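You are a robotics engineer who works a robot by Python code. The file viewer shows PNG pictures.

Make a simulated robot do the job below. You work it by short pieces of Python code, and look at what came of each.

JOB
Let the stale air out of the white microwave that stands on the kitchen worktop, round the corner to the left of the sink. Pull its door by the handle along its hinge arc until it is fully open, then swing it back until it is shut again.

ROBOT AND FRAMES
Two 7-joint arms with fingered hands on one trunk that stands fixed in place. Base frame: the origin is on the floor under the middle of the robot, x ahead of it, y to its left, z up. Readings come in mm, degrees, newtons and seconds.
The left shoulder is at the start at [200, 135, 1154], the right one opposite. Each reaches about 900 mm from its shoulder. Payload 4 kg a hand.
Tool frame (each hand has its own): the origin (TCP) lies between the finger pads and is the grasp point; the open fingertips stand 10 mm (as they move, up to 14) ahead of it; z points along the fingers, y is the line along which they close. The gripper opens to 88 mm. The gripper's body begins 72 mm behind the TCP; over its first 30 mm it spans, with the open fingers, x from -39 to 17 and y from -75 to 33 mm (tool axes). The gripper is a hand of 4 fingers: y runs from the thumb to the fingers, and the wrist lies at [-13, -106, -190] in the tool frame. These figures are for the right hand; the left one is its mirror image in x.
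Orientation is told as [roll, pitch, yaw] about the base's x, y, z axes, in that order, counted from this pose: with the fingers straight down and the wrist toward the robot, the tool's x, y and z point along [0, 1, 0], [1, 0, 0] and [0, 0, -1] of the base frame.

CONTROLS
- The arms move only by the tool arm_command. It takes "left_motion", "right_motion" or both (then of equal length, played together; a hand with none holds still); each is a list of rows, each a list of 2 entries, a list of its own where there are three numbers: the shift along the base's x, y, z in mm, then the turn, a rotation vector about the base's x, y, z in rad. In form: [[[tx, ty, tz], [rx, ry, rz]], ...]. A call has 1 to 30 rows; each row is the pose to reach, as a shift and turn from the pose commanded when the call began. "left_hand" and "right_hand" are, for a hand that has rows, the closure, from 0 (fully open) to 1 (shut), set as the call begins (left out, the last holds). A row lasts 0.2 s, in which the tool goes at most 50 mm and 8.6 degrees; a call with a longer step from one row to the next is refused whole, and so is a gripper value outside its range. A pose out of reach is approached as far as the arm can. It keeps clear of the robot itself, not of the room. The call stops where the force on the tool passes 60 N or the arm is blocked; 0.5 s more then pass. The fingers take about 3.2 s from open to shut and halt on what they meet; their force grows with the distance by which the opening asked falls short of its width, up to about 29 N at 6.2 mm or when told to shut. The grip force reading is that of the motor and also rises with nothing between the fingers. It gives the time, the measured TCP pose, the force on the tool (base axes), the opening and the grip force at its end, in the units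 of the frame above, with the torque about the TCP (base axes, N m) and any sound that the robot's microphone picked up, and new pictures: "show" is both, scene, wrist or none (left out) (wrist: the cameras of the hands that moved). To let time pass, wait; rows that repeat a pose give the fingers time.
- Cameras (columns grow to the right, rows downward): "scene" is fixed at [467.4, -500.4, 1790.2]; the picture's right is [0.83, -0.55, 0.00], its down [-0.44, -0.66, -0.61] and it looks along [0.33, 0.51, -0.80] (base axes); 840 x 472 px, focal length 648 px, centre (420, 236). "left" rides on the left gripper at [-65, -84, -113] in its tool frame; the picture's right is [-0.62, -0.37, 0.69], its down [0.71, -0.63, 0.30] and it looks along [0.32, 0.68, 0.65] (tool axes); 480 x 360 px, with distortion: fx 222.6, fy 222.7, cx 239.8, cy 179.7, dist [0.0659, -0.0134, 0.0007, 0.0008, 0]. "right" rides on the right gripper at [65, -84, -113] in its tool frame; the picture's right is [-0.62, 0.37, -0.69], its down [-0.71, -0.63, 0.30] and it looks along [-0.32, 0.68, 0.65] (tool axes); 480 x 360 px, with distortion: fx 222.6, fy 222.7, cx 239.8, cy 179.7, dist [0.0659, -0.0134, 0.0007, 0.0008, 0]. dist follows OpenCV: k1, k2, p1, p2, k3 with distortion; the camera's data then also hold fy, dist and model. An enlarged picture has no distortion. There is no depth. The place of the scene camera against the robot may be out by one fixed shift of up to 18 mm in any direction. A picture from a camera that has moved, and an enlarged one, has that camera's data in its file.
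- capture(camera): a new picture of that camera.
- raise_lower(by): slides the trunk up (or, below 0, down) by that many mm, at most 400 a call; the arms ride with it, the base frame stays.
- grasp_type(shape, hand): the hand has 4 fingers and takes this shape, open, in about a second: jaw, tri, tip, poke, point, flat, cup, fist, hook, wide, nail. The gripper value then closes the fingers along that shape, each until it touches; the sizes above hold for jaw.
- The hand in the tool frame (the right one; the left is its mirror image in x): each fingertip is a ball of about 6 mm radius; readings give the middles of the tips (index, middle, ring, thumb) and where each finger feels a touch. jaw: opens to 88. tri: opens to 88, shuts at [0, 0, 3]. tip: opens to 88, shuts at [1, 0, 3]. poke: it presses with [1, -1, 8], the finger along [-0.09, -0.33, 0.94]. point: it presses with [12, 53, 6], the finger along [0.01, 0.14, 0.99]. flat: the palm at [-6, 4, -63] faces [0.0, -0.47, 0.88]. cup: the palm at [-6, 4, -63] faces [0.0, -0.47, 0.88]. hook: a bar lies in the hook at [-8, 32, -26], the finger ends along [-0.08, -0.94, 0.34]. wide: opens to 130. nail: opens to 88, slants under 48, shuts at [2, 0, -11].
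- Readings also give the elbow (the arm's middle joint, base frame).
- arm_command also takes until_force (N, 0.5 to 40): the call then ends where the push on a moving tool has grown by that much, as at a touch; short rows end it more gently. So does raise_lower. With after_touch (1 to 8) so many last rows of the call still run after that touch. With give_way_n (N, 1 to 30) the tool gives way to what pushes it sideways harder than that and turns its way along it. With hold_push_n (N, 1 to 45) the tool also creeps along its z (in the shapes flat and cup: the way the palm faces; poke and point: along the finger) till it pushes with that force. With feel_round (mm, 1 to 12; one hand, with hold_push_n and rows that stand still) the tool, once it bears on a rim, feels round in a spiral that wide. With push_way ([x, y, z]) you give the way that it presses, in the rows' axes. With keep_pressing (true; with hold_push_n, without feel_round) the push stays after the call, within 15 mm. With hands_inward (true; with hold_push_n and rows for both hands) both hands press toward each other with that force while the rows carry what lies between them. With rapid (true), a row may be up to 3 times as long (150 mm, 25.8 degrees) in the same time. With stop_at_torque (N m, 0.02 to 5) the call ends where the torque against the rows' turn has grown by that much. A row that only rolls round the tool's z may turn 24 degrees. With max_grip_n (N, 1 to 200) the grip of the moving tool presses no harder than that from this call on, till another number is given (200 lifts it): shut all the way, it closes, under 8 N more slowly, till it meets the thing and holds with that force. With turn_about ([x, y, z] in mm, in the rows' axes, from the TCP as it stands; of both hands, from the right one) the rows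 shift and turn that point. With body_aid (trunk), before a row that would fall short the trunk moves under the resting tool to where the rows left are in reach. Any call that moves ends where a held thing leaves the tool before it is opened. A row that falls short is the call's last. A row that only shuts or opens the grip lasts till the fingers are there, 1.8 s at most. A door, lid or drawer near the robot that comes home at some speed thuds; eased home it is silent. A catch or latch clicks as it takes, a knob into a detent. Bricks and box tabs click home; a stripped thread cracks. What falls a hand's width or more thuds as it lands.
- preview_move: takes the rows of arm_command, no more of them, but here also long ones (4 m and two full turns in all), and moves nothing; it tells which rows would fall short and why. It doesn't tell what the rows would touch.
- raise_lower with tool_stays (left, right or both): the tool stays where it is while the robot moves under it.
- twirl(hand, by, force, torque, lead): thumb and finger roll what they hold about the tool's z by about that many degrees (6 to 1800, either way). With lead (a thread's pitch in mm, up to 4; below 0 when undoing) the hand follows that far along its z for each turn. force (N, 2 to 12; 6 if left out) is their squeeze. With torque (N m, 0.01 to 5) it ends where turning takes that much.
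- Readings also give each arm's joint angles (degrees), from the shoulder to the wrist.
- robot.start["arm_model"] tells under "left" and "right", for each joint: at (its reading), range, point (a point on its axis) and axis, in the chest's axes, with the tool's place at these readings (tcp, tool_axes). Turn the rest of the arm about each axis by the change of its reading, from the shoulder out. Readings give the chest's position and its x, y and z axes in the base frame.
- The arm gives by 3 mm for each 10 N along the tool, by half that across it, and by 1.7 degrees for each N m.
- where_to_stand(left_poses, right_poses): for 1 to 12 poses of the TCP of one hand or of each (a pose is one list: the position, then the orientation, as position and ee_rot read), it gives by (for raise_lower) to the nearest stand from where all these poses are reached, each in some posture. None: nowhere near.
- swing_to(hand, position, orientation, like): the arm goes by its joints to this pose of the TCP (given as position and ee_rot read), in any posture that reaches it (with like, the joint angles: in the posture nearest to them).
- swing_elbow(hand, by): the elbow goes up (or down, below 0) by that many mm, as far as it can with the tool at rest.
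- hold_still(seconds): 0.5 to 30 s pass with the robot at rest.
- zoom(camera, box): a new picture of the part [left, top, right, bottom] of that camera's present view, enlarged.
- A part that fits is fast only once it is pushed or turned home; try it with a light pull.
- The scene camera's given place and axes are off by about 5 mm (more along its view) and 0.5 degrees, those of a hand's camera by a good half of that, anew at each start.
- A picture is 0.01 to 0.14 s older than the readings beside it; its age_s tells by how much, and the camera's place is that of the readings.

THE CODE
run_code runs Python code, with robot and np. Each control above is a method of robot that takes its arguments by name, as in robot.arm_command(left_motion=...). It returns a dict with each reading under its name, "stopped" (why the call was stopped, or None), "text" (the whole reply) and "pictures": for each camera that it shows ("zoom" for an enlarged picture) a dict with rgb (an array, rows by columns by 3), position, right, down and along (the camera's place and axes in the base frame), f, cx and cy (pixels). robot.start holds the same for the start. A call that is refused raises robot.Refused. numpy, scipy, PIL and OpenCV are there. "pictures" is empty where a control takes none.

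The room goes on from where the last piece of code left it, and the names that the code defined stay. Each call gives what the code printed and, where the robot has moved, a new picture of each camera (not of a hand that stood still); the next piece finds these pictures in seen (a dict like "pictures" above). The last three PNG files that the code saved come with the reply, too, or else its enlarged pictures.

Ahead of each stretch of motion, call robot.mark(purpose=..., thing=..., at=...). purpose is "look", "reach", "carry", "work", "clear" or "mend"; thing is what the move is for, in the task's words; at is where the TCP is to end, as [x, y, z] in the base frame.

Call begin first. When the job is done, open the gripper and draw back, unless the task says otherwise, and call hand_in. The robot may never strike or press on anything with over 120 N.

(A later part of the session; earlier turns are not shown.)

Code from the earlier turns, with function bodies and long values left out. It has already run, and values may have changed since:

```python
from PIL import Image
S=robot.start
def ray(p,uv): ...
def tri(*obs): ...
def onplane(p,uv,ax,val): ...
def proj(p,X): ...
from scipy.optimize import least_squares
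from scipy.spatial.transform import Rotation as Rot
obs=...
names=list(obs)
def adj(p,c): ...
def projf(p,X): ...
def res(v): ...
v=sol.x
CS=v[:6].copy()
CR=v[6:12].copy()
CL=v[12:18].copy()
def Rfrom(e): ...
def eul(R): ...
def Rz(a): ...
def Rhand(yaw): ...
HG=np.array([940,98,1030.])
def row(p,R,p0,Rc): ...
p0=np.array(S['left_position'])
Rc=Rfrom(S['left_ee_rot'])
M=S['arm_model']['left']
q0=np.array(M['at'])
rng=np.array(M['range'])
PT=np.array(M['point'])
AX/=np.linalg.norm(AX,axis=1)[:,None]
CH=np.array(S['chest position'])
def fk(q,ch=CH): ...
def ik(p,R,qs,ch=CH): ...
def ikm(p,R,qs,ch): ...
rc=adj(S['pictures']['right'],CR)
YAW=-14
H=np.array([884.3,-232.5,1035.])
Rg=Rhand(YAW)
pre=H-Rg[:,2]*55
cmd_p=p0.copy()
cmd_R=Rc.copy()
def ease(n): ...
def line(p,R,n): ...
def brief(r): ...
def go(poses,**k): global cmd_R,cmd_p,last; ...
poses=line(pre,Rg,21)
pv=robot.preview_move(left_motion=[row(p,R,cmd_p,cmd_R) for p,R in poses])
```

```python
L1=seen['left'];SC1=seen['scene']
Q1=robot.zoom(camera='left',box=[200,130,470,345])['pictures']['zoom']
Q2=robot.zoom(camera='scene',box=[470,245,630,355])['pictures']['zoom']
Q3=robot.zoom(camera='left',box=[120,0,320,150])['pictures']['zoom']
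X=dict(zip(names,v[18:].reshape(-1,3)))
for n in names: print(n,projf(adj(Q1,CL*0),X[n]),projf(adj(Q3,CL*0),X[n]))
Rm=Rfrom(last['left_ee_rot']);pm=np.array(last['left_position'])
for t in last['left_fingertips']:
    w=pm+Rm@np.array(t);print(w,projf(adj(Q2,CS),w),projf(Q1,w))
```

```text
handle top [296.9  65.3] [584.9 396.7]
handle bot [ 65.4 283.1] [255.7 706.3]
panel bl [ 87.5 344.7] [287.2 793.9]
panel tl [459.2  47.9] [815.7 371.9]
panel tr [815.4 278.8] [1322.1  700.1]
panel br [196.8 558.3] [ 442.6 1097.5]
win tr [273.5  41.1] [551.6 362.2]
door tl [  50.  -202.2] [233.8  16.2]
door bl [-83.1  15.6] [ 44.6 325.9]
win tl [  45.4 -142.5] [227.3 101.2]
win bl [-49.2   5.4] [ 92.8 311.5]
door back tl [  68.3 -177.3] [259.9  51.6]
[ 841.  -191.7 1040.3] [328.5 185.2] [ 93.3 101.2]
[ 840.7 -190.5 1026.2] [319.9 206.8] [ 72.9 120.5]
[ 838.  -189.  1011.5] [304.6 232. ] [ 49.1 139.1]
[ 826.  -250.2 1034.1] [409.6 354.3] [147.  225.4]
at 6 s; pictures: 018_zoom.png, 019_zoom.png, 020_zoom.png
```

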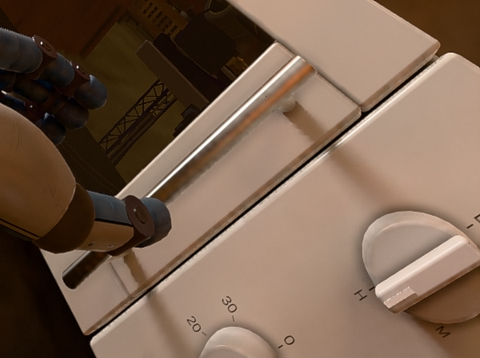

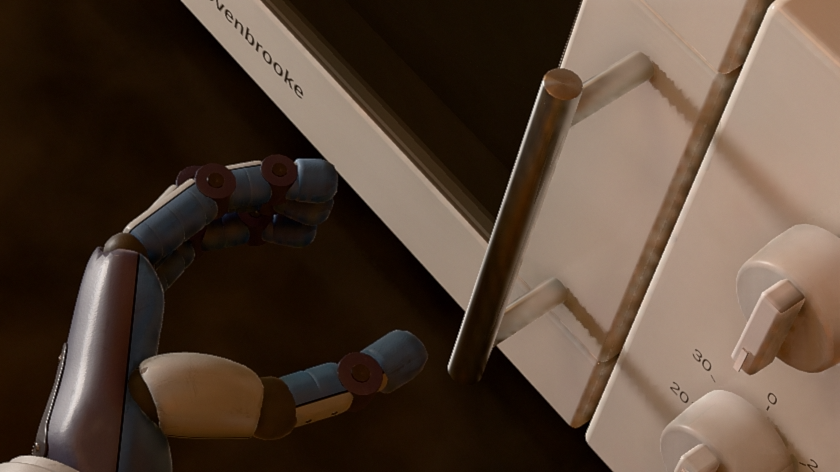

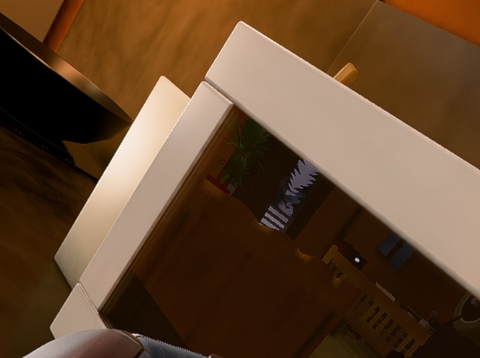

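```python
obs2={k:list(vv) for k,vv in obs.items()}
obs2['handle top'].append(('m',Q1,(305,63)));obs2['handle bot'].append(('m',Q1,(70,281)))
obs2['panel bl'].append(('m',Q1,(91,342)));obs2['panel tl'].append(('m',Q1,(448,53)));obs2['win tr'].append(('m',Q1,(277,41)))
obs2['door tl'].append(('m',Q3,(241,21)));obs2['door bl'].append(('m',Q3,(51,329)));obs2['win tl'].append(('m',Q3,(236,104)))
tips=[pm+Rm@np.array(t) for t in last['left_fingertips']]
known=[('s',Q2,(318,180),tips[0],5),('s',Q2,(405,352),tips[3],5),('m',Q1,(95,95),tips[0],4),('m',Q1,(153,221),tips[3],4)]
Rrel=Rm@Rc.T
def res2(v):
    C={'s':v[0:6],'r':v[6:12],'l':v[12:18]};C['m']=np.r_[Rrel@v[12:15],Rrel@v[15:18]]+v[18:24]
    X=dict(zip(names,v[24:].reshape(-1,3)));r=[]
    for n in names:
        for c,p,uv in obs2[n]: r+=list((projf(adj(p,C[c]),X[n])-uv)/({'s':2.5,'m':2.5}.get(c,1.3)))
    for c,p,uv,w,sg in known: r+=list((projf(adj(p,C[c]),w)-uv)/sg)
    r+=list(C['s'][:3]/12)+list(C['s'][3:]/0.4)
    for c in 'rl': r+=list(C[c][:3]/2.5)+list(C[c][3:]/0.3)
    r+=list(v[18:21]/0.7)+list(v[21:24]/0.2)
    r+=list((X['handle top']-X['handle bot'])[:2]/1)
    r+=list((X['panel tl']-X['panel bl'])[:2]/1.5)+list((X['panel tr']-X['panel br'])[:2]/1.5)+list((X['door tl']-X['door bl'])[:2]/1.5)+list((X['win tl']-X['win bl'])[:2]/1.5)
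    r+=[(X['panel tl'][2]-X['door tl'][2])/1.5,(X['panel tr'][2]-X['door tl'][2])/1.5,(X['panel bl'][2]-X['door bl'][2])/2,(X['panel br'][2]-X['door bl'][2])/2,(X['win tr'][2]-X['win tl'][2])/1]
    return np.array(r)
sol=least_squares(res2,np.r_[v[:18],np.zeros(6),v[18:]],loss='soft_l1');w=sol.x
print(sol.cost);print(np.array2string(w[:24].reshape(4,6),precision=2))
X=dict(zip(names,w[24:].reshape(-1,3)))
for n in names:print(n,X[n])
CS=w[:6].copy()
sc1=adj(Q2,CS)
print('bar dia',np.linalg.norm(onplane(sc1,(543,82),2,X['handle top'][2])-onplane(sc1,(583,85),2,X['handle top'][2])))
print('posts',onplane(sc1,(643,67),0,X['win tr'][0]),onplane(sc1,(557,291),0,X['win tr'][0]))
```

```text
13.292812448948773
[[ -7.37 -10.79  -4.05   0.11   0.29   0.01]
 [ -0.25   0.16  -0.21   0.06   0.15  -0.01]
 [ -1.35   1.43   1.58  -0.02  -0.17   0.05]
 [ -0.09  -0.14  -0.22  -0.08   0.05   0.01]]
handle top [ 886.5 -233.  1110. ]
handle bot [ 886.3 -234.1  937.3]
panel bl [ 927.3 -263.4  893.9]
panel tl [ 926.9 -263.4 1154.2]
panel tr [ 926.2 -370.6 1154.2]
panel br [ 926.8 -371.   893.6]
win tr [ 924.8 -205.7 1112.2]
door tl [ 925.3  103.2 1154.2]
door bl [925.5 103.7 893.6]
win tl [ 925.5   60.8 1112.4]
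win bl [925.4  60.6 941.1]
door back tl [ 955.2  104.4 1152.4]
bar dia 11.65160933090361
posts [ 924.8 -233.5 1088.9] [ 924.8 -233.1  954.4]
at 6 s; pictures: none, as the robot has not moved
```

```python
H=np.array([886.4,-233.5,1035.]);g=H+Rg[:,2]*4.5
robot.mark(purpose='reach',thing='microwave door handle',at=list(map(float,g)))
r=go(line(g,Rg,6))
if not r['stopped'] and np.linalg.norm(r['left_force'])<4:
    r=go([(g,Rg)]*2,left_hand=1.0)
Q4=robot.zoom(camera='scene',box=[510,235,640,345])['pictures']['zoom']
Q5=robot.zoom(camera='left',box=[170,130,350,290])['pictures']['zoom']
```

```text
time: 7.2
left_position: [889.0, -234.4, 1037.2]
left_ee_rot: [-89.8, -0.3, 76.0]
left_force: [-0.1, -0.1, -0.8]
left_torque: [-0.01, -0.02, 0.0]
left_grip_width: 47.5
left_gripper_force: 0.1
left_shape: jaw
left_fingertips: [[-5.2, 29.1, 3.3], [8.9, 30.1, 2.8], [23.7, 30.8, -0.2], [0.7, -31.3, 3.0]]
left_joint angles: [-51.8, 81.6, -27.4, 47.2, 99.0, -58.3, 39.8]
left_elbow: [435.4, -136.7, 1171.3]
left joints allow a turn about the tool's z of: [360.0, -360.0]
trunk travel left (down, up): [-609.0, 161.0]
chest position: [200.8, -2.1, 1153.2]
time: 9.7
left_position: [890.1, -234.3, 1035.5]
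left_ee_rot: [-89.9, -0.3, 75.8]
left_force: [3.4, -2.7, -0.2]
left_mean force: [1.05, -0.3, -0.28]
left_torque: [-0.04, -0.11, 0.0]
left_grip_width: 0.0
left_gripper_force: 29.1
left_shape: jaw
left_fingertips: [[-5.1, 3.4, 4.1], [9.2, -0.1, 0.9], [22.0, 1.9, 0.4], [-0.8, -5.8, 0.5]]
left_touch: [[-5.6, 5.1, -8.7], [8.5, 1.3, -3.3], [23.1, 3.0, -5.1], [-1.3, -6.0, -6.8]]
left_joint angles: [-51.7, 81.9, -27.4, 46.6, 99.0, -58.4, 39.6]
left_elbow: [435.7, -138.9, 1173.2]
left joints allow a turn about the tool's z of: [360.0, -360.0]
trunk travel left (down, up): [-609.0, 161.0]
chest position: [201.5, -1.1, 1153.3]
at 10 s; pictures: scene, left, 023_zoom.png, 024_zoom.png
```

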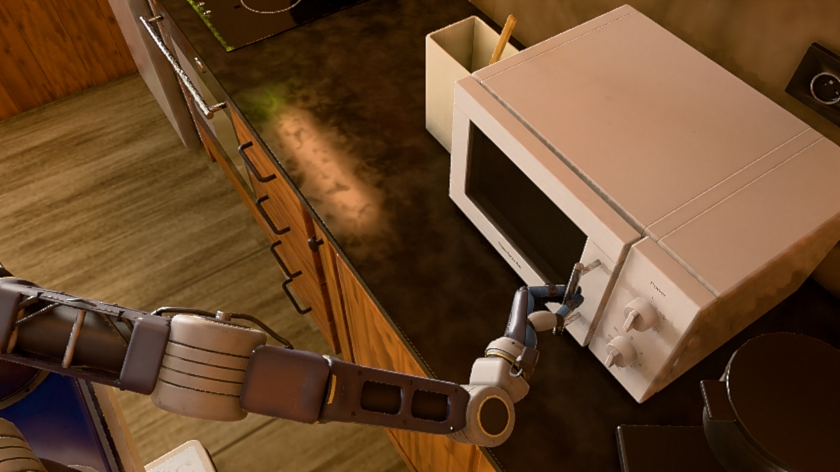

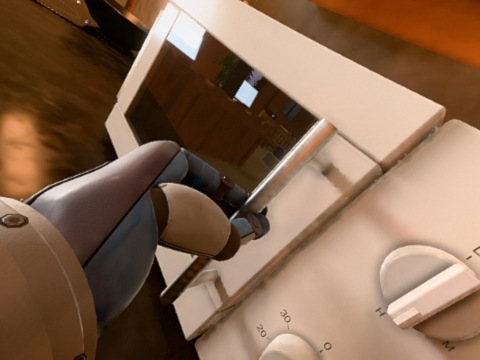

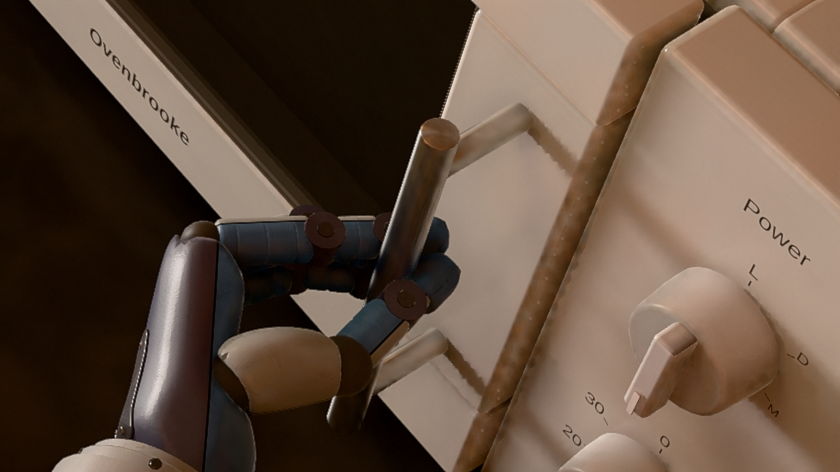

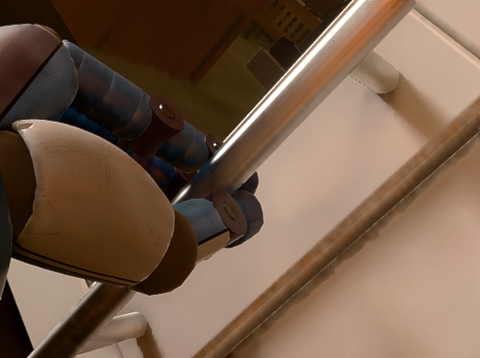

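```python
Rm=Rfrom(last['left_ee_rot']);pm=np.array(last['left_position'])
t0=onplane(adj(Q2,CS),(563,83),2,1110);t1=onplane(adj(Q4,CS),(440,133),2,1110)
print(t0,t1,t1-t0)
bar=H+np.r_[(t1-t0)[:2],0];print('bar in tool',Rm.T@(bar-pm))
for n,uv,z in (('thumb joint',(405,300),1043),('thumb j2',(350,365),1040),('index dip',(388,230),1047),('index pip',(325,230),1047)):
    print(n,Rm.T@(onplane(adj(Q4,CS),uv,2,z)-pm))
Q6=robot.zoom(camera='scene',box=[520,265,610,335])['pictures']['zoom']
Q7=robot.zoom(camera='scene',box=[420,55,520,125])['pictures']['zoom']
Q8=robot.zoom(camera='left',box=[200,180,290,255])['pictures']['zoom']
def save(p,n,gam=0.6): Image.fromarray((255*(p['rgb']/255.)**gam).astype(np.uint8)).save(n)
save(Q6,'a.png');save(Q7,'b.png',0.8);save(Q8,'c.png')
```

```text
[ 887.2 -233.1 1110. ] [ 881.6 -232.4 1110. ] [-5.6  0.7  0. ]
bar in tool [ 0.5 -0.8 -9.4]
thumb joint [ -7.6 -15.7 -14.7]
thumb j2 [ -4.6 -29.5 -39.9]
index dip [-11.4   7.   -9.7]
index pip [-11.4  13.6 -28.3]
at 10 s; pictures: a.png, b.png, c.png
```

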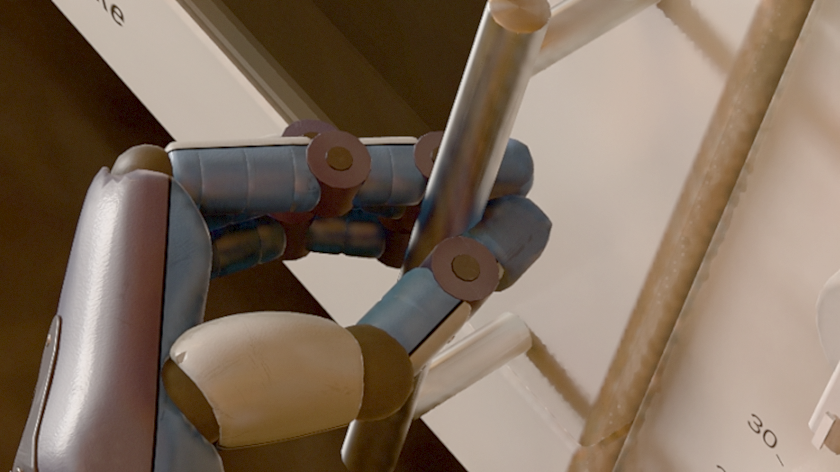

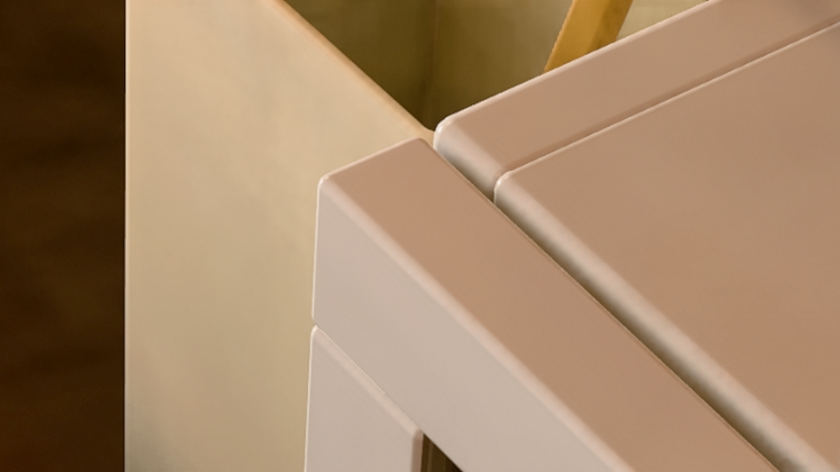

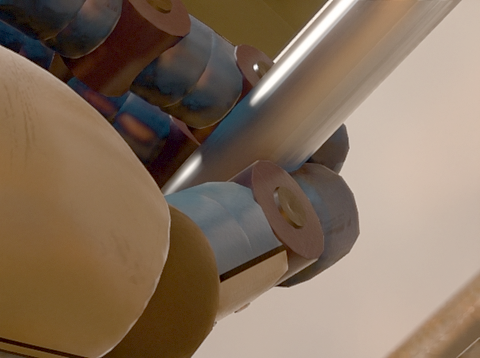

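```python
HG=np.array([942,100,1035.])
g0=cmd_p.copy();Rg0=cmd_R.copy()
def arcpose(a,hg=None):
    hg=HG if hg is None else hg
    return hg+Rz(-a)@(g0-hg),Rz(-a)@Rg0
robot.mark(purpose='work',thing='microwave door (pull open by the handle)',at=list(map(float,arcpose(90)[0])))
A=[0.6,2,4.2,7,10,13,15.7,17.4,18]
r=go([arcpose(a) for a in A])
Q9=robot.zoom(camera='scene',box=[420,55,520,125])['pictures']['zoom']
Q10=robot.zoom(camera='scene',box=[440,240,620,400])['pictures']['zoom']
```

```text
time: 12.0
left_position: [785.5, -207.3, 1036.8]
left_ee_rot: [-89.8, -0.1, 57.9]
left_force: [-4.1, -8.2, -0.4]
left_torque: [-0.04, 0.02, 0.15]
left_grip_width: 0.0
left_gripper_force: 29.9
left_shape: jaw
left_fingertips: [[-5.1, 0.5, 3.3], [8.2, -4.0, -0.4], [21.9, -2.6, -2.1], [0.2, -4.2, 0.0]]
left_touch: [[-5.5, 2.7, -15.0], -, -, [-0.6, -4.9, -5.5]]
left_joint angles: [-70.0, 69.6, -40.6, 96.0, 64.8, -48.1, 90.6]
left_elbow: [340.9, -184.4, 1252.1]
left joints allow a turn about the tool's z of: [0.0, -200.0]
trunk travel left (down, up): [-609.0, 161.0]
chest position: [201.2, -0.8, 1153.8]
at 12 s; pictures: scene, left, 030_zoom.png, 031_zoom.png
```

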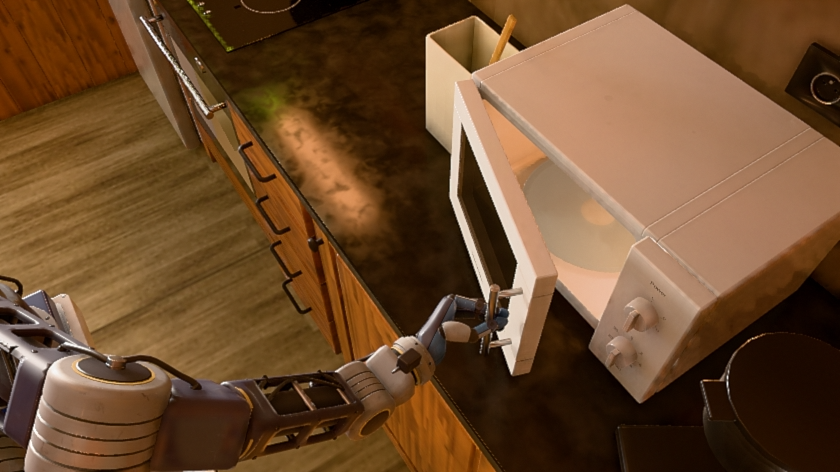

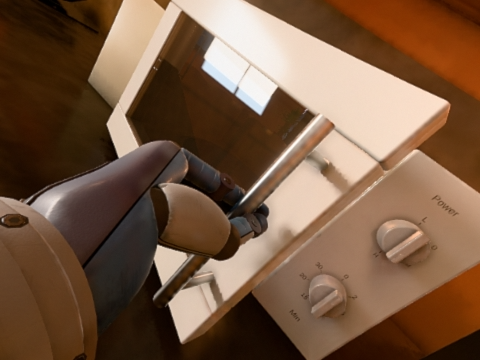

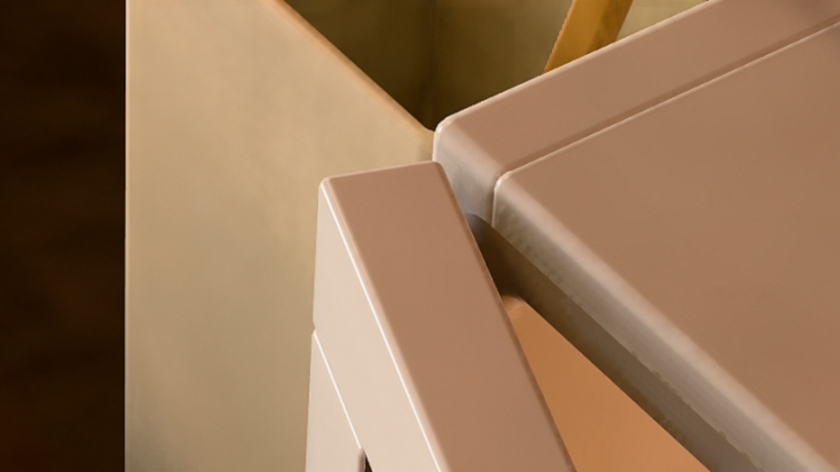

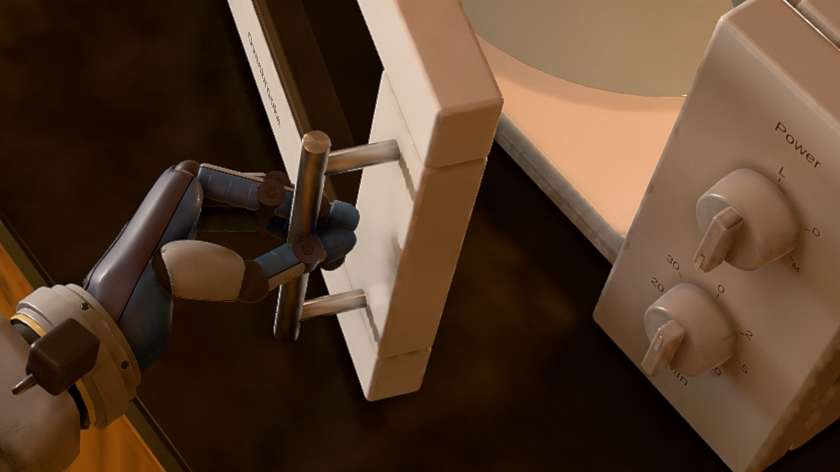

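```python
zt=1154
pa=[onplane(adj(Q7,CS),(323,180),2,zt),onplane(adj(Q7,CS),(421,140),2,zt),onplane(adj(Q4,CS),(440,133),2,1110)]
pb=[onplane(adj(Q9,CS),(326,182),2,zt),onplane(adj(Q9,CS),(437,163),2,zt),onplane(adj(Q10,CS),(316,141),2,1110)]
print(np.array(pa),np.array(pb))
def f(u):
    h=np.r_[u[:2],0];return np.concatenate([((h+Rz(-u[2])@(a-h))-b)[:2] for a,b in zip(pa,pb)])
s=least_squares(f,[930,100,18]);print(s.x,s.fun)
Rm=Rfrom(last['left_ee_rot']);pm=np.array(last['left_position'])
bar=H+np.r_[(pb[2]-t0)[:2],0];print('bar',bar,'in tool',Rm.T@(bar-pm),'cmd',cmd_p,'meas',pm)
HG2=np.r_[s.x[:2],1035]
print('TCP on true arc',arcpose(s.x[2],HG2)[0])
poses=[arcpose(a,HG2) for a in range(22,123,4)]
print(robot.preview_move(left_motion=[row(p,R,cmd_p,cmd_R) for p,R in poses])['text'])
```

```text
[[ 925.6  103.  1154. ]
 [ 951.7  102.  1154. ]
 [ 881.6 -232.4 1110. ]] [[ 925.8  102.1 1154. ]
 [ 950.    93.6 1154. ]
 [ 772.6 -199.  1110. ]]
[924.7 102.4  19.4] [-0.1  0.6  0.  -0.6  0.   0. ]
bar [ 771.8 -199.4 1035. ] in tool [  1.9  -0.6 -15.8] cmd [ 789.9 -202.4 1035. ] meas [ 785.5 -207.3 1036.8]
TCP on true arc [ 780.6 -204.1 1035. ]
every row is in reach
left fingertips at the last pose, as now bent (base frame): [[654.0, 308.0, 1041.0], [654.0, 314.0, 1028.0], [655.0, 314.0, 1014.0], [653.0, 314.0, 1036.0]]
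at 12 s; pictures: scene
```

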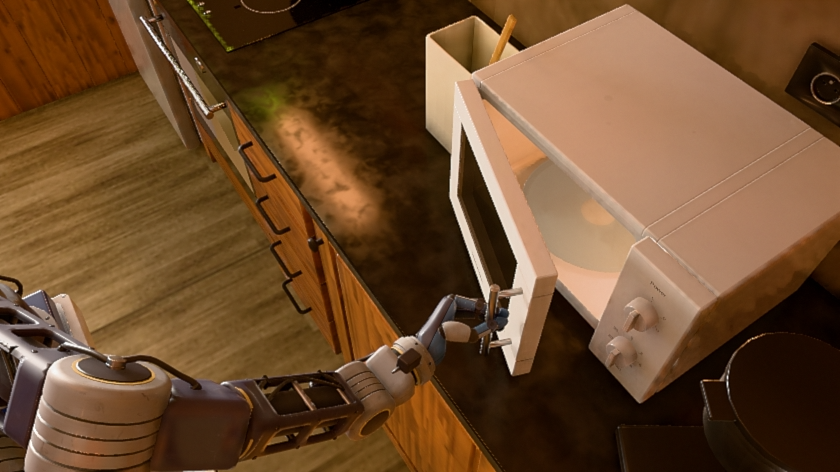

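```python
print(last['right_force'],last['right_position'])
HG=HG2
def prof(a0,a1,n,up=3,dn=5):
    w=np.ones(n);w[:up]=np.arange(1,up+1)/(up+1);w[n-dn:]=np.arange(dn,0,-1)/(dn+1)
    return a0+(a1-a0)*np.cumsum(w)/w.sum()
robot.mark(purpose='work',thing='microwave door (pull open by the handle)',at=list(map(float,arcpose(83)[0])))
r=go([arcpose(a) for a in prof(18.3,83,22)])
print(r['right_force'])
```

```text
[0.1, -0.9, -0.1] [430.3, -344.7, 1193.2]
time: 19.5
left_position: [585.1, 94.4, 1035.7]
left_ee_rot: [-90.1, 0.3, -7.0]
left_force: [-2.0, 0.5, -0.3]
left_torque: [-0.05, 0.06, 0.03]
left_grip_width: 0.0
left_gripper_force: 28.7
left_shape: jaw
left_fingertips: [[-5.2, 0.4, 3.2], [9.4, -5.3, -1.7], [21.6, -3.7, -3.9], [0.0, -2.9, 0.2]]
left_touch: [[-5.8, 3.5, -15.4], -, [24.2, 2.7, -12.5], [0.0, -7.1, -16.1]]
left_joint angles: [32.3, 52.6, 4.5, 128.2, -89.5, -86.5, 89.6]
left_elbow: [460.1, 300.5, 1345.8]
left joints allow a turn about the tool's z of: [320.0, -70.0]
trunk travel left (down, up): [-609.0, 161.0]
chest position: [200.0, -0.3, 1153.8]
[-0.1, -0.4, 1.0]
at 20 s; pictures: scene, left
```

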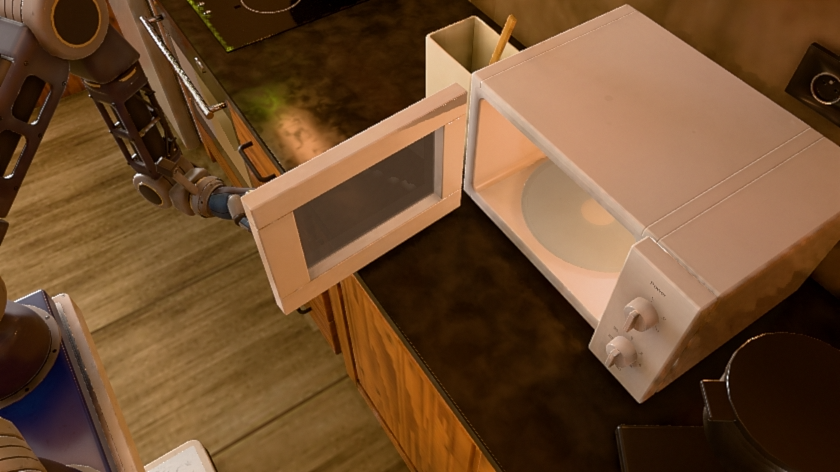

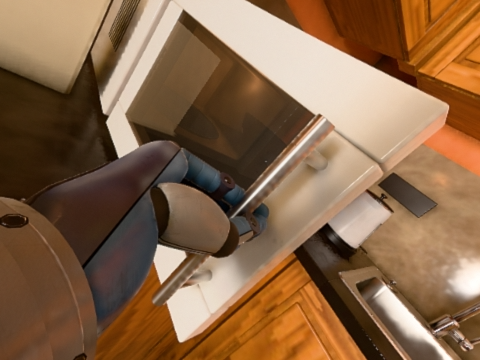

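```python
robot.mark(purpose='work',thing='microwave door (pull to its end stop)',at=list(map(float,arcpose(100)[0])))
r=go([arcpose(a) for a in np.linspace(84,119,30)],until_force=6)
def ang_of(p):
    a=(np.array(p)-HG)[:2];b=(g0-HG)[:2];return np.degrees(np.arctan2(a[0]*b[1]-a[1]*b[0],a@b))
print('hand angle',ang_of(r['left_position']))
```

```text
time: 24.0
left_position: [593.3, 181.6, 1036.0]
left_ee_rot: [-90.2, 0.0, -22.3]
left_force: [-2.1, -2.6, 0.0]
left_torque: [0.02, 0.11, -0.02]
left_grip_width: 0.0
left_gripper_force: 29.2
left_shape: jaw
left_fingertips: [[-5.3, 1.2, 3.0], [9.0, -6.1, -1.6], [21.6, -3.7, -3.9], [-0.5, -3.1, 1.1]]
left_touch: [[-6.4, 4.6, -14.7], -, [22.4, 1.9, -10.6], [-0.7, -6.8, -16.0]]
left_joint angles: [34.9, 57.0, -1.1, 105.9, -109.7, -96.9, 105.7]
left_elbow: [464.8, 319.7, 1317.2]
left joints allow a turn about the tool's z of: [110.0, -70.0]
trunk travel left (down, up): [-609.0, 161.0]
chest position: [200.2, -0.2, 1153.6]
stopped in row 14 (left hand): the force on the tool changed by as much as was asked; the commanded pose now lies on the row's line, as far along as the tool got
hand angle 97.69106281677824
at 24 s; pictures: scene, left
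```

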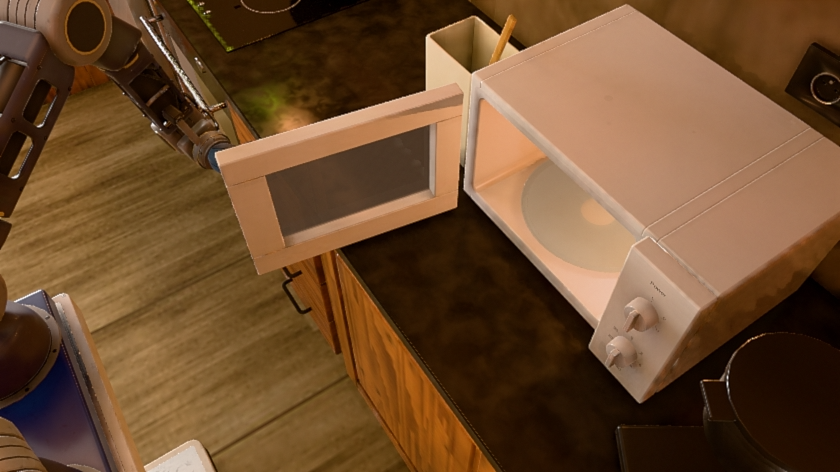

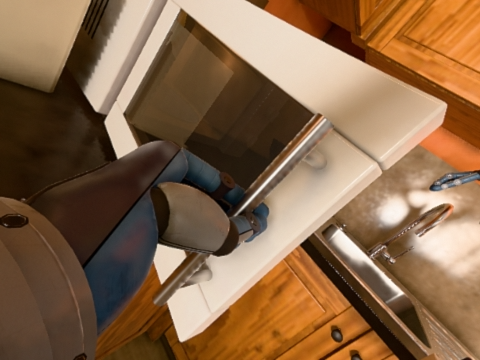

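```python
Q11=robot.zoom(camera='scene',box=[200,70,490,285])['pictures']['zoom']
Q12=robot.zoom(camera='left',box=[20,0,220,150])['pictures']['zoom']
Q13=robot.zoom(camera='left',box=[170,130,350,290])['pictures']['zoom']
for a in (95,100,105):
    print(a,[projf(adj(Q11,CS),HG+Rz(-a)@(np.array(c)-HG)) for c in ([925.6,-260,1154],[952,-260,1154],[952,-260,894])])
```

```text
95 [array([147.3, 215.4]), array([161.2, 243.8]), array([246. , 479.1])]
100 [array([133.4, 181.8]), array([143. , 210.4]), array([230. , 448.5])]
105 [array([124.4, 148.3]), array([129.9, 176.7]), array([218. , 417.4])]
at 24 s; pictures: 039_zoom.png, 040_zoom.png, 041_zoom.png
```

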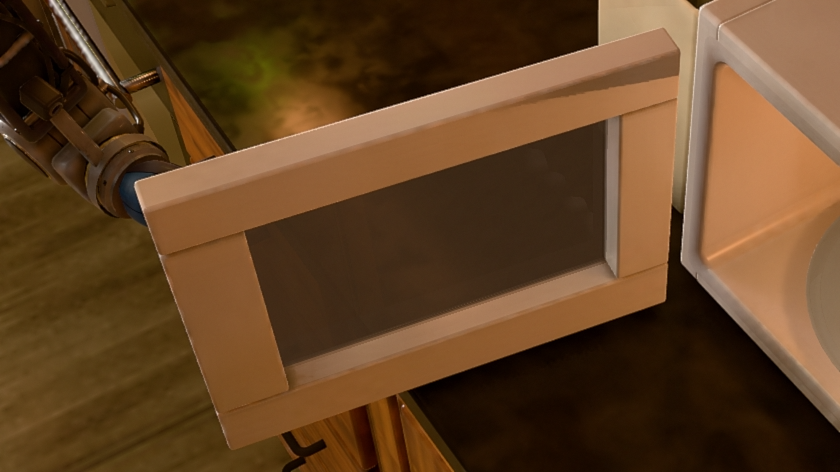

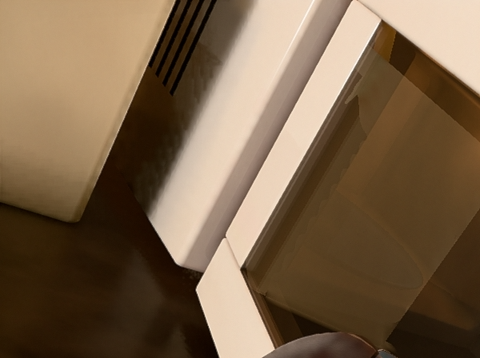

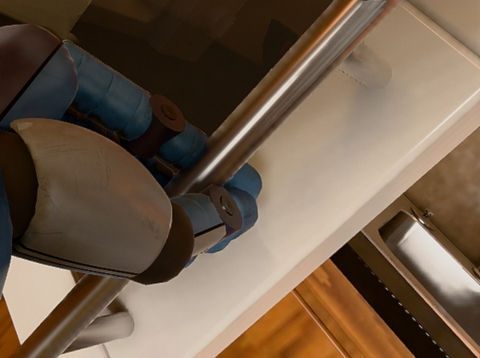

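```python
cmd_p,cmd_R=arcpose(97.7)
poses=[arcpose(a) for a in prof(97.7,5,30,up=5,dn=5)]
pv=robot.preview_move(left_motion=[row(p,R,cmd_p,cmd_R) for p,R in poses]);print(pv['text'])
print([poses[-1][0]+poses[-1][1]@np.array(t) for t in last['left_fingertips']])
if 'fall short' not in pv['text']:
    robot.mark(purpose='work',thing='microwave door (swing back by the handle)',at=list(map(float,arcpose(-2.4)[0])))
    r=go(poses);print(r['right_force'],ang_of(r['left_position']),cmd_p)
    Q14=robot.zoom(camera='scene',box=[490,230,670,370])['pictures']['zoom']
```

```text
every row is in reach
left fingertips at the last pose, as now bent (base frame): [[864.0, -228.0, 1041.0], [858.0, -234.0, 1027.0], [856.0, -231.0, 1014.0], [861.0, -231.0, 1036.0]]
[array([ 864.7, -230.2, 1040.3]), array([ 858. , -235.6, 1026. ]), array([ 856.6, -232.6, 1013.4]), array([ 861.6, -233.6, 1035.5])]
time: 30.4
left_position: [859.6, -230.8, 1035.6]
left_ee_rot: [-89.6, 0.3, 70.0]
left_force: [-1.6, -2.7, 1.4]
left_torque: [-0.11, 0.0, 0.05]
left_grip_width: 0.0
left_gripper_force: 28.8
left_shape: jaw
left_fingertips: [[-5.6, 0.6, 3.0], [9.0, -6.1, -1.6], [21.6, -3.7, -3.9], [-0.5, -3.1, 1.1]]
left_touch: [[-5.1, 3.6, -15.7], -, [21.6, 1.2, -11.6], [-0.7, -7.3, -15.8]]
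left_joint angles: [-19.6, 80.6, 46.6, 66.0, 30.7, -89.2, 33.6]
left_elbow: [526.6, -9.6, 1185.5]
left joints allow a turn about the tool's z of: [280.0, -190.0]
trunk travel left (down, up): [-609.0, 161.0]
chest position: [200.8, 0.7, 1153.8]
[0.3, 0.6, -0.2] 5.304498577571334 [ 861.5 -230.4 1035. ]
at 30 s; pictures: scene, left, 044_zoom.png
```

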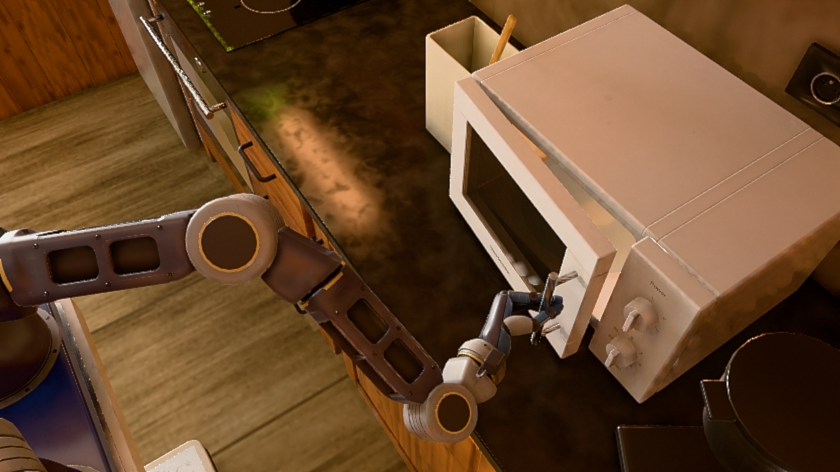

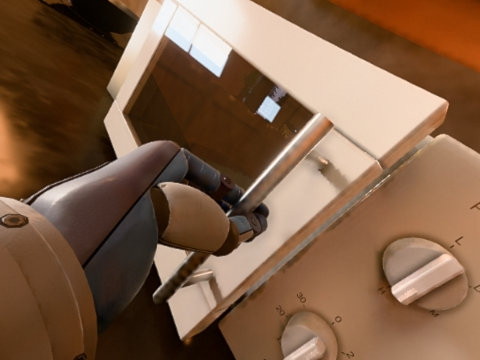

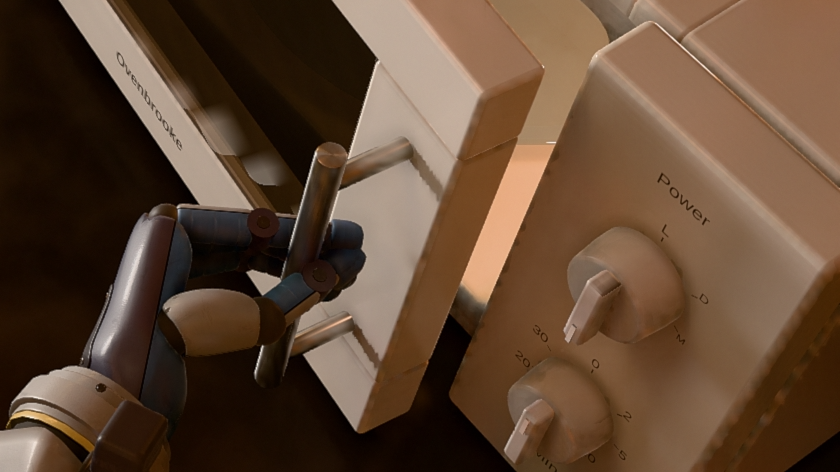

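```python
tb=onplane(adj(Q14,CS),(331,152),2,1110);bar=H+np.r_[(tb-t0)[:2],0]
dang=ang_of(bar)-ang_of(H);print('door angle',dang)
aend=ang_of(last['left_position'])-dang-0.6;print(aend)
robot.mark(purpose='work',thing='microwave door (ease it shut)',at=list(map(float,arcpose(aend)[0])))
r=go([arcpose(a) for a in np.linspace(5,aend,12)[1:]],until_force=8)
print(ang_of(r['left_position']))
Q15=robot.zoom(camera='scene',box=[520,220,680,360])['pictures']['zoom']
```

```text
door angle 7.267034168412628
-2.562535590841294
time: 32.9
left_position: [903.3, -236.7, 1036.0]
left_ee_rot: [-89.8, 0.2, 77.8]
left_force: [-2.2, -5.3, 2.0]
left_torque: [-0.07, 0.03, 0.05]
left_grip_width: 0.0
left_gripper_force: 29.6
left_shape: jaw
left_fingertips: [[-5.6, 0.6, 3.0], [9.0, -6.1, -1.6], [21.6, -3.7, -3.9], [-0.5, -3.1, 1.1]]
left_touch: [[-5.0, 4.8, -14.8], -, [21.5, 1.6, -12.1], [-1.2, -6.6, -15.3]]
left_joint angles: [-28.9, 89.6, 46.8, 35.7, 34.3, -81.9, 23.5]
left_elbow: [504.1, -63.2, 1133.4]
left joints allow a turn about the tool's z of: [360.0, -180.0]
trunk travel left (down, up): [-609.0, 161.0]
chest position: [200.6, 0.6, 1153.8]
heard: click
-2.138850526588574
at 33 s; pictures: scene, left, 047_zoom.png
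```

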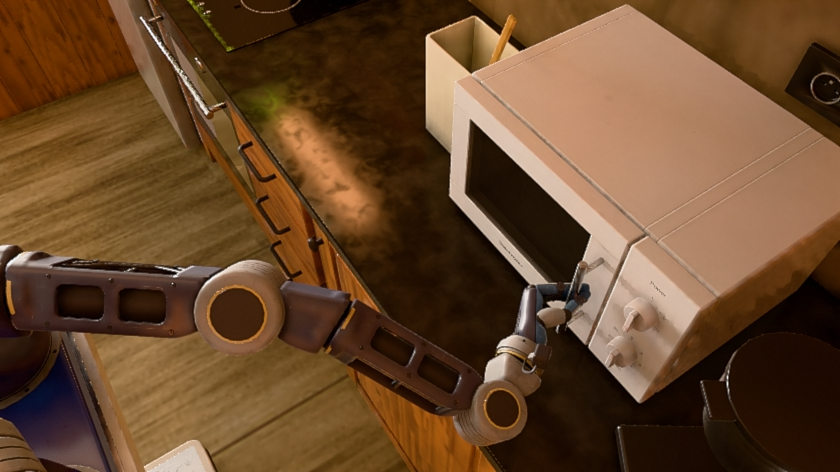

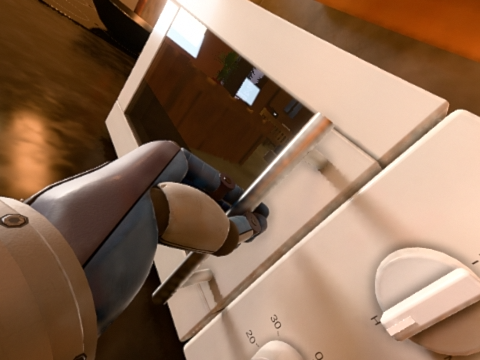

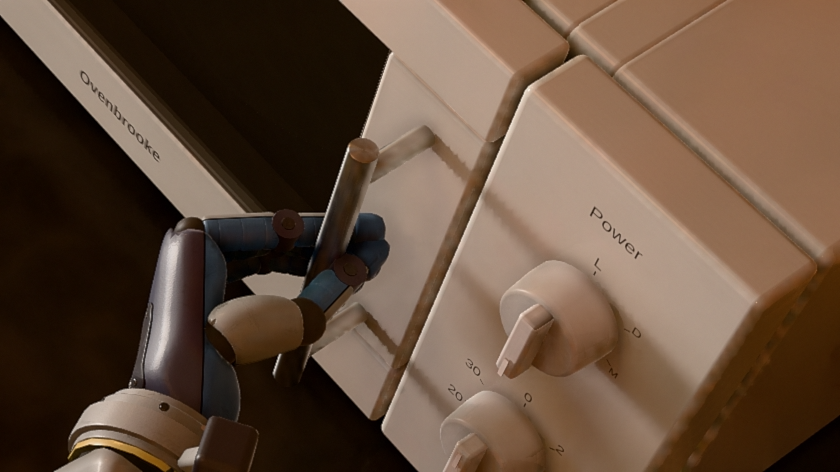

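```python
back=cmd_p-cmd_R[:,2]*150+np.array([0,0,20.])
robot.mark(purpose='clear',thing='microwave door handle',at=list(map(float,back)))
r=go([(cmd_p.copy(),cmd_R)],left_hand=0.55)
if r['left_grip_width']>30 and not r['stopped'] and np.linalg.norm(r['left_force'])<3:
    r=go(line(back,cmd_R,10),left_hand=0.0)
Q16=robot.zoom(camera='scene',box=[520,220,680,360])['pictures']['zoom']
```

```text
time: 36.2
left_position: [903.1, -234.4, 1036.5]
left_ee_rot: [-89.8, -0.2, 77.8]
left_force: [-0.5, -0.1, -0.2]
left_mean force: [-0.36, -0.06, 0.28]
left_torque: [0.0, 0.01, -0.01]
left_grip_width: 39.2
left_gripper_force: 0.0
left_shape: jaw
left_fingertips: [[-5.2, 25.7, 2.1], [9.1, 24.4, 2.9], [23.3, 25.5, -0.1], [-0.5, -26.0, 3.8]]
left_joint angles: [-28.7, 89.4, 46.6, 36.4, 34.2, -82.3, 23.5]
left_elbow: [503.4, -63.6, 1132.7]
left joints allow a turn about the tool's z of: [360.0, -180.0]
trunk travel left (down, up): [-609.0, 161.0]
chest position: [200.9, 0.8, 1153.8]
time: 38.6
left_position: [758.1, -203.0, 1055.6]
left_ee_rot: [-89.8, -0.3, 77.7]
left_force: [-0.7, -0.3, -0.1]
left_torque: [-0.02, -0.02, -0.03]
left_grip_width: 81.5
left_gripper_force: 0.1
left_shape: jaw
left_fingertips: [[-5.1, 47.0, 2.8], [9.3, 48.7, 3.0], [23.7, 50.7, -0.4], [-0.1, -50.5, 0.6]]
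left_joint angles: [-21.4, 71.2, 44.0, 87.5, 45.0, -108.2, 44.2]
left_elbow: [521.3, -15.3, 1243.5]
left joints allow a turn about the tool's z of: [240.0, -190.0]
trunk travel left (down, up): [-609.0, 161.0]
chest position: [200.8, 0.8, 1153.7]
at 39 s; pictures: scene, left, 051_zoom.png
```

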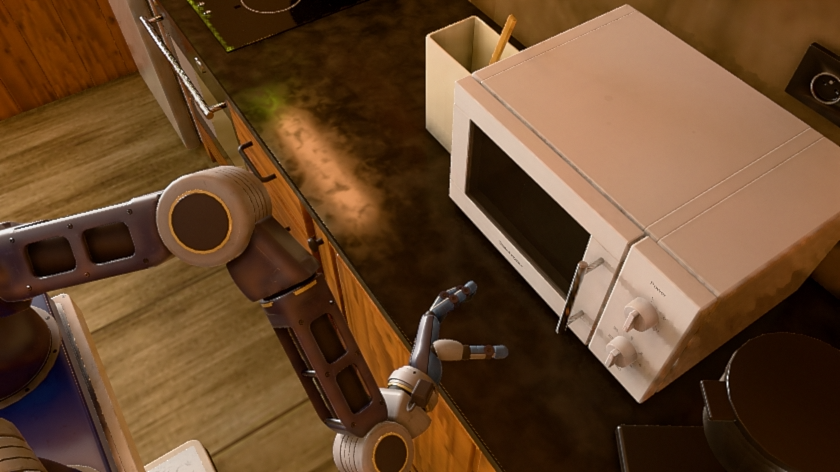

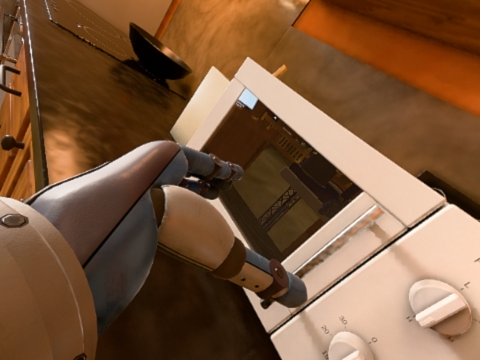

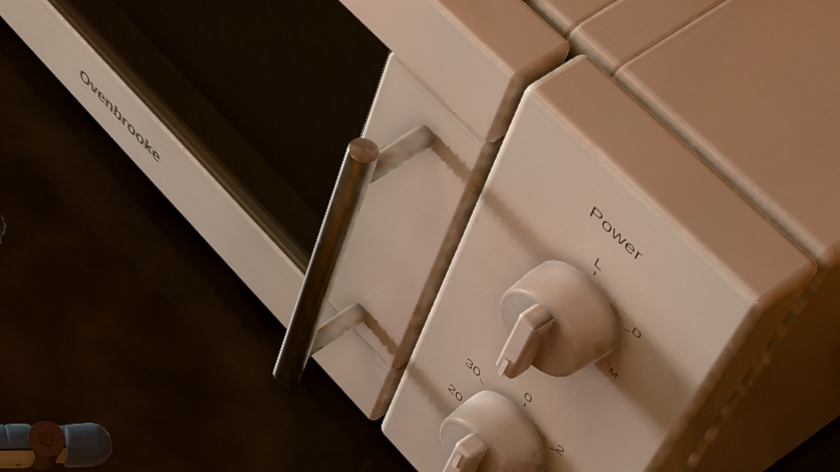

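Request:
hand_in()

```text
Handed in.
```

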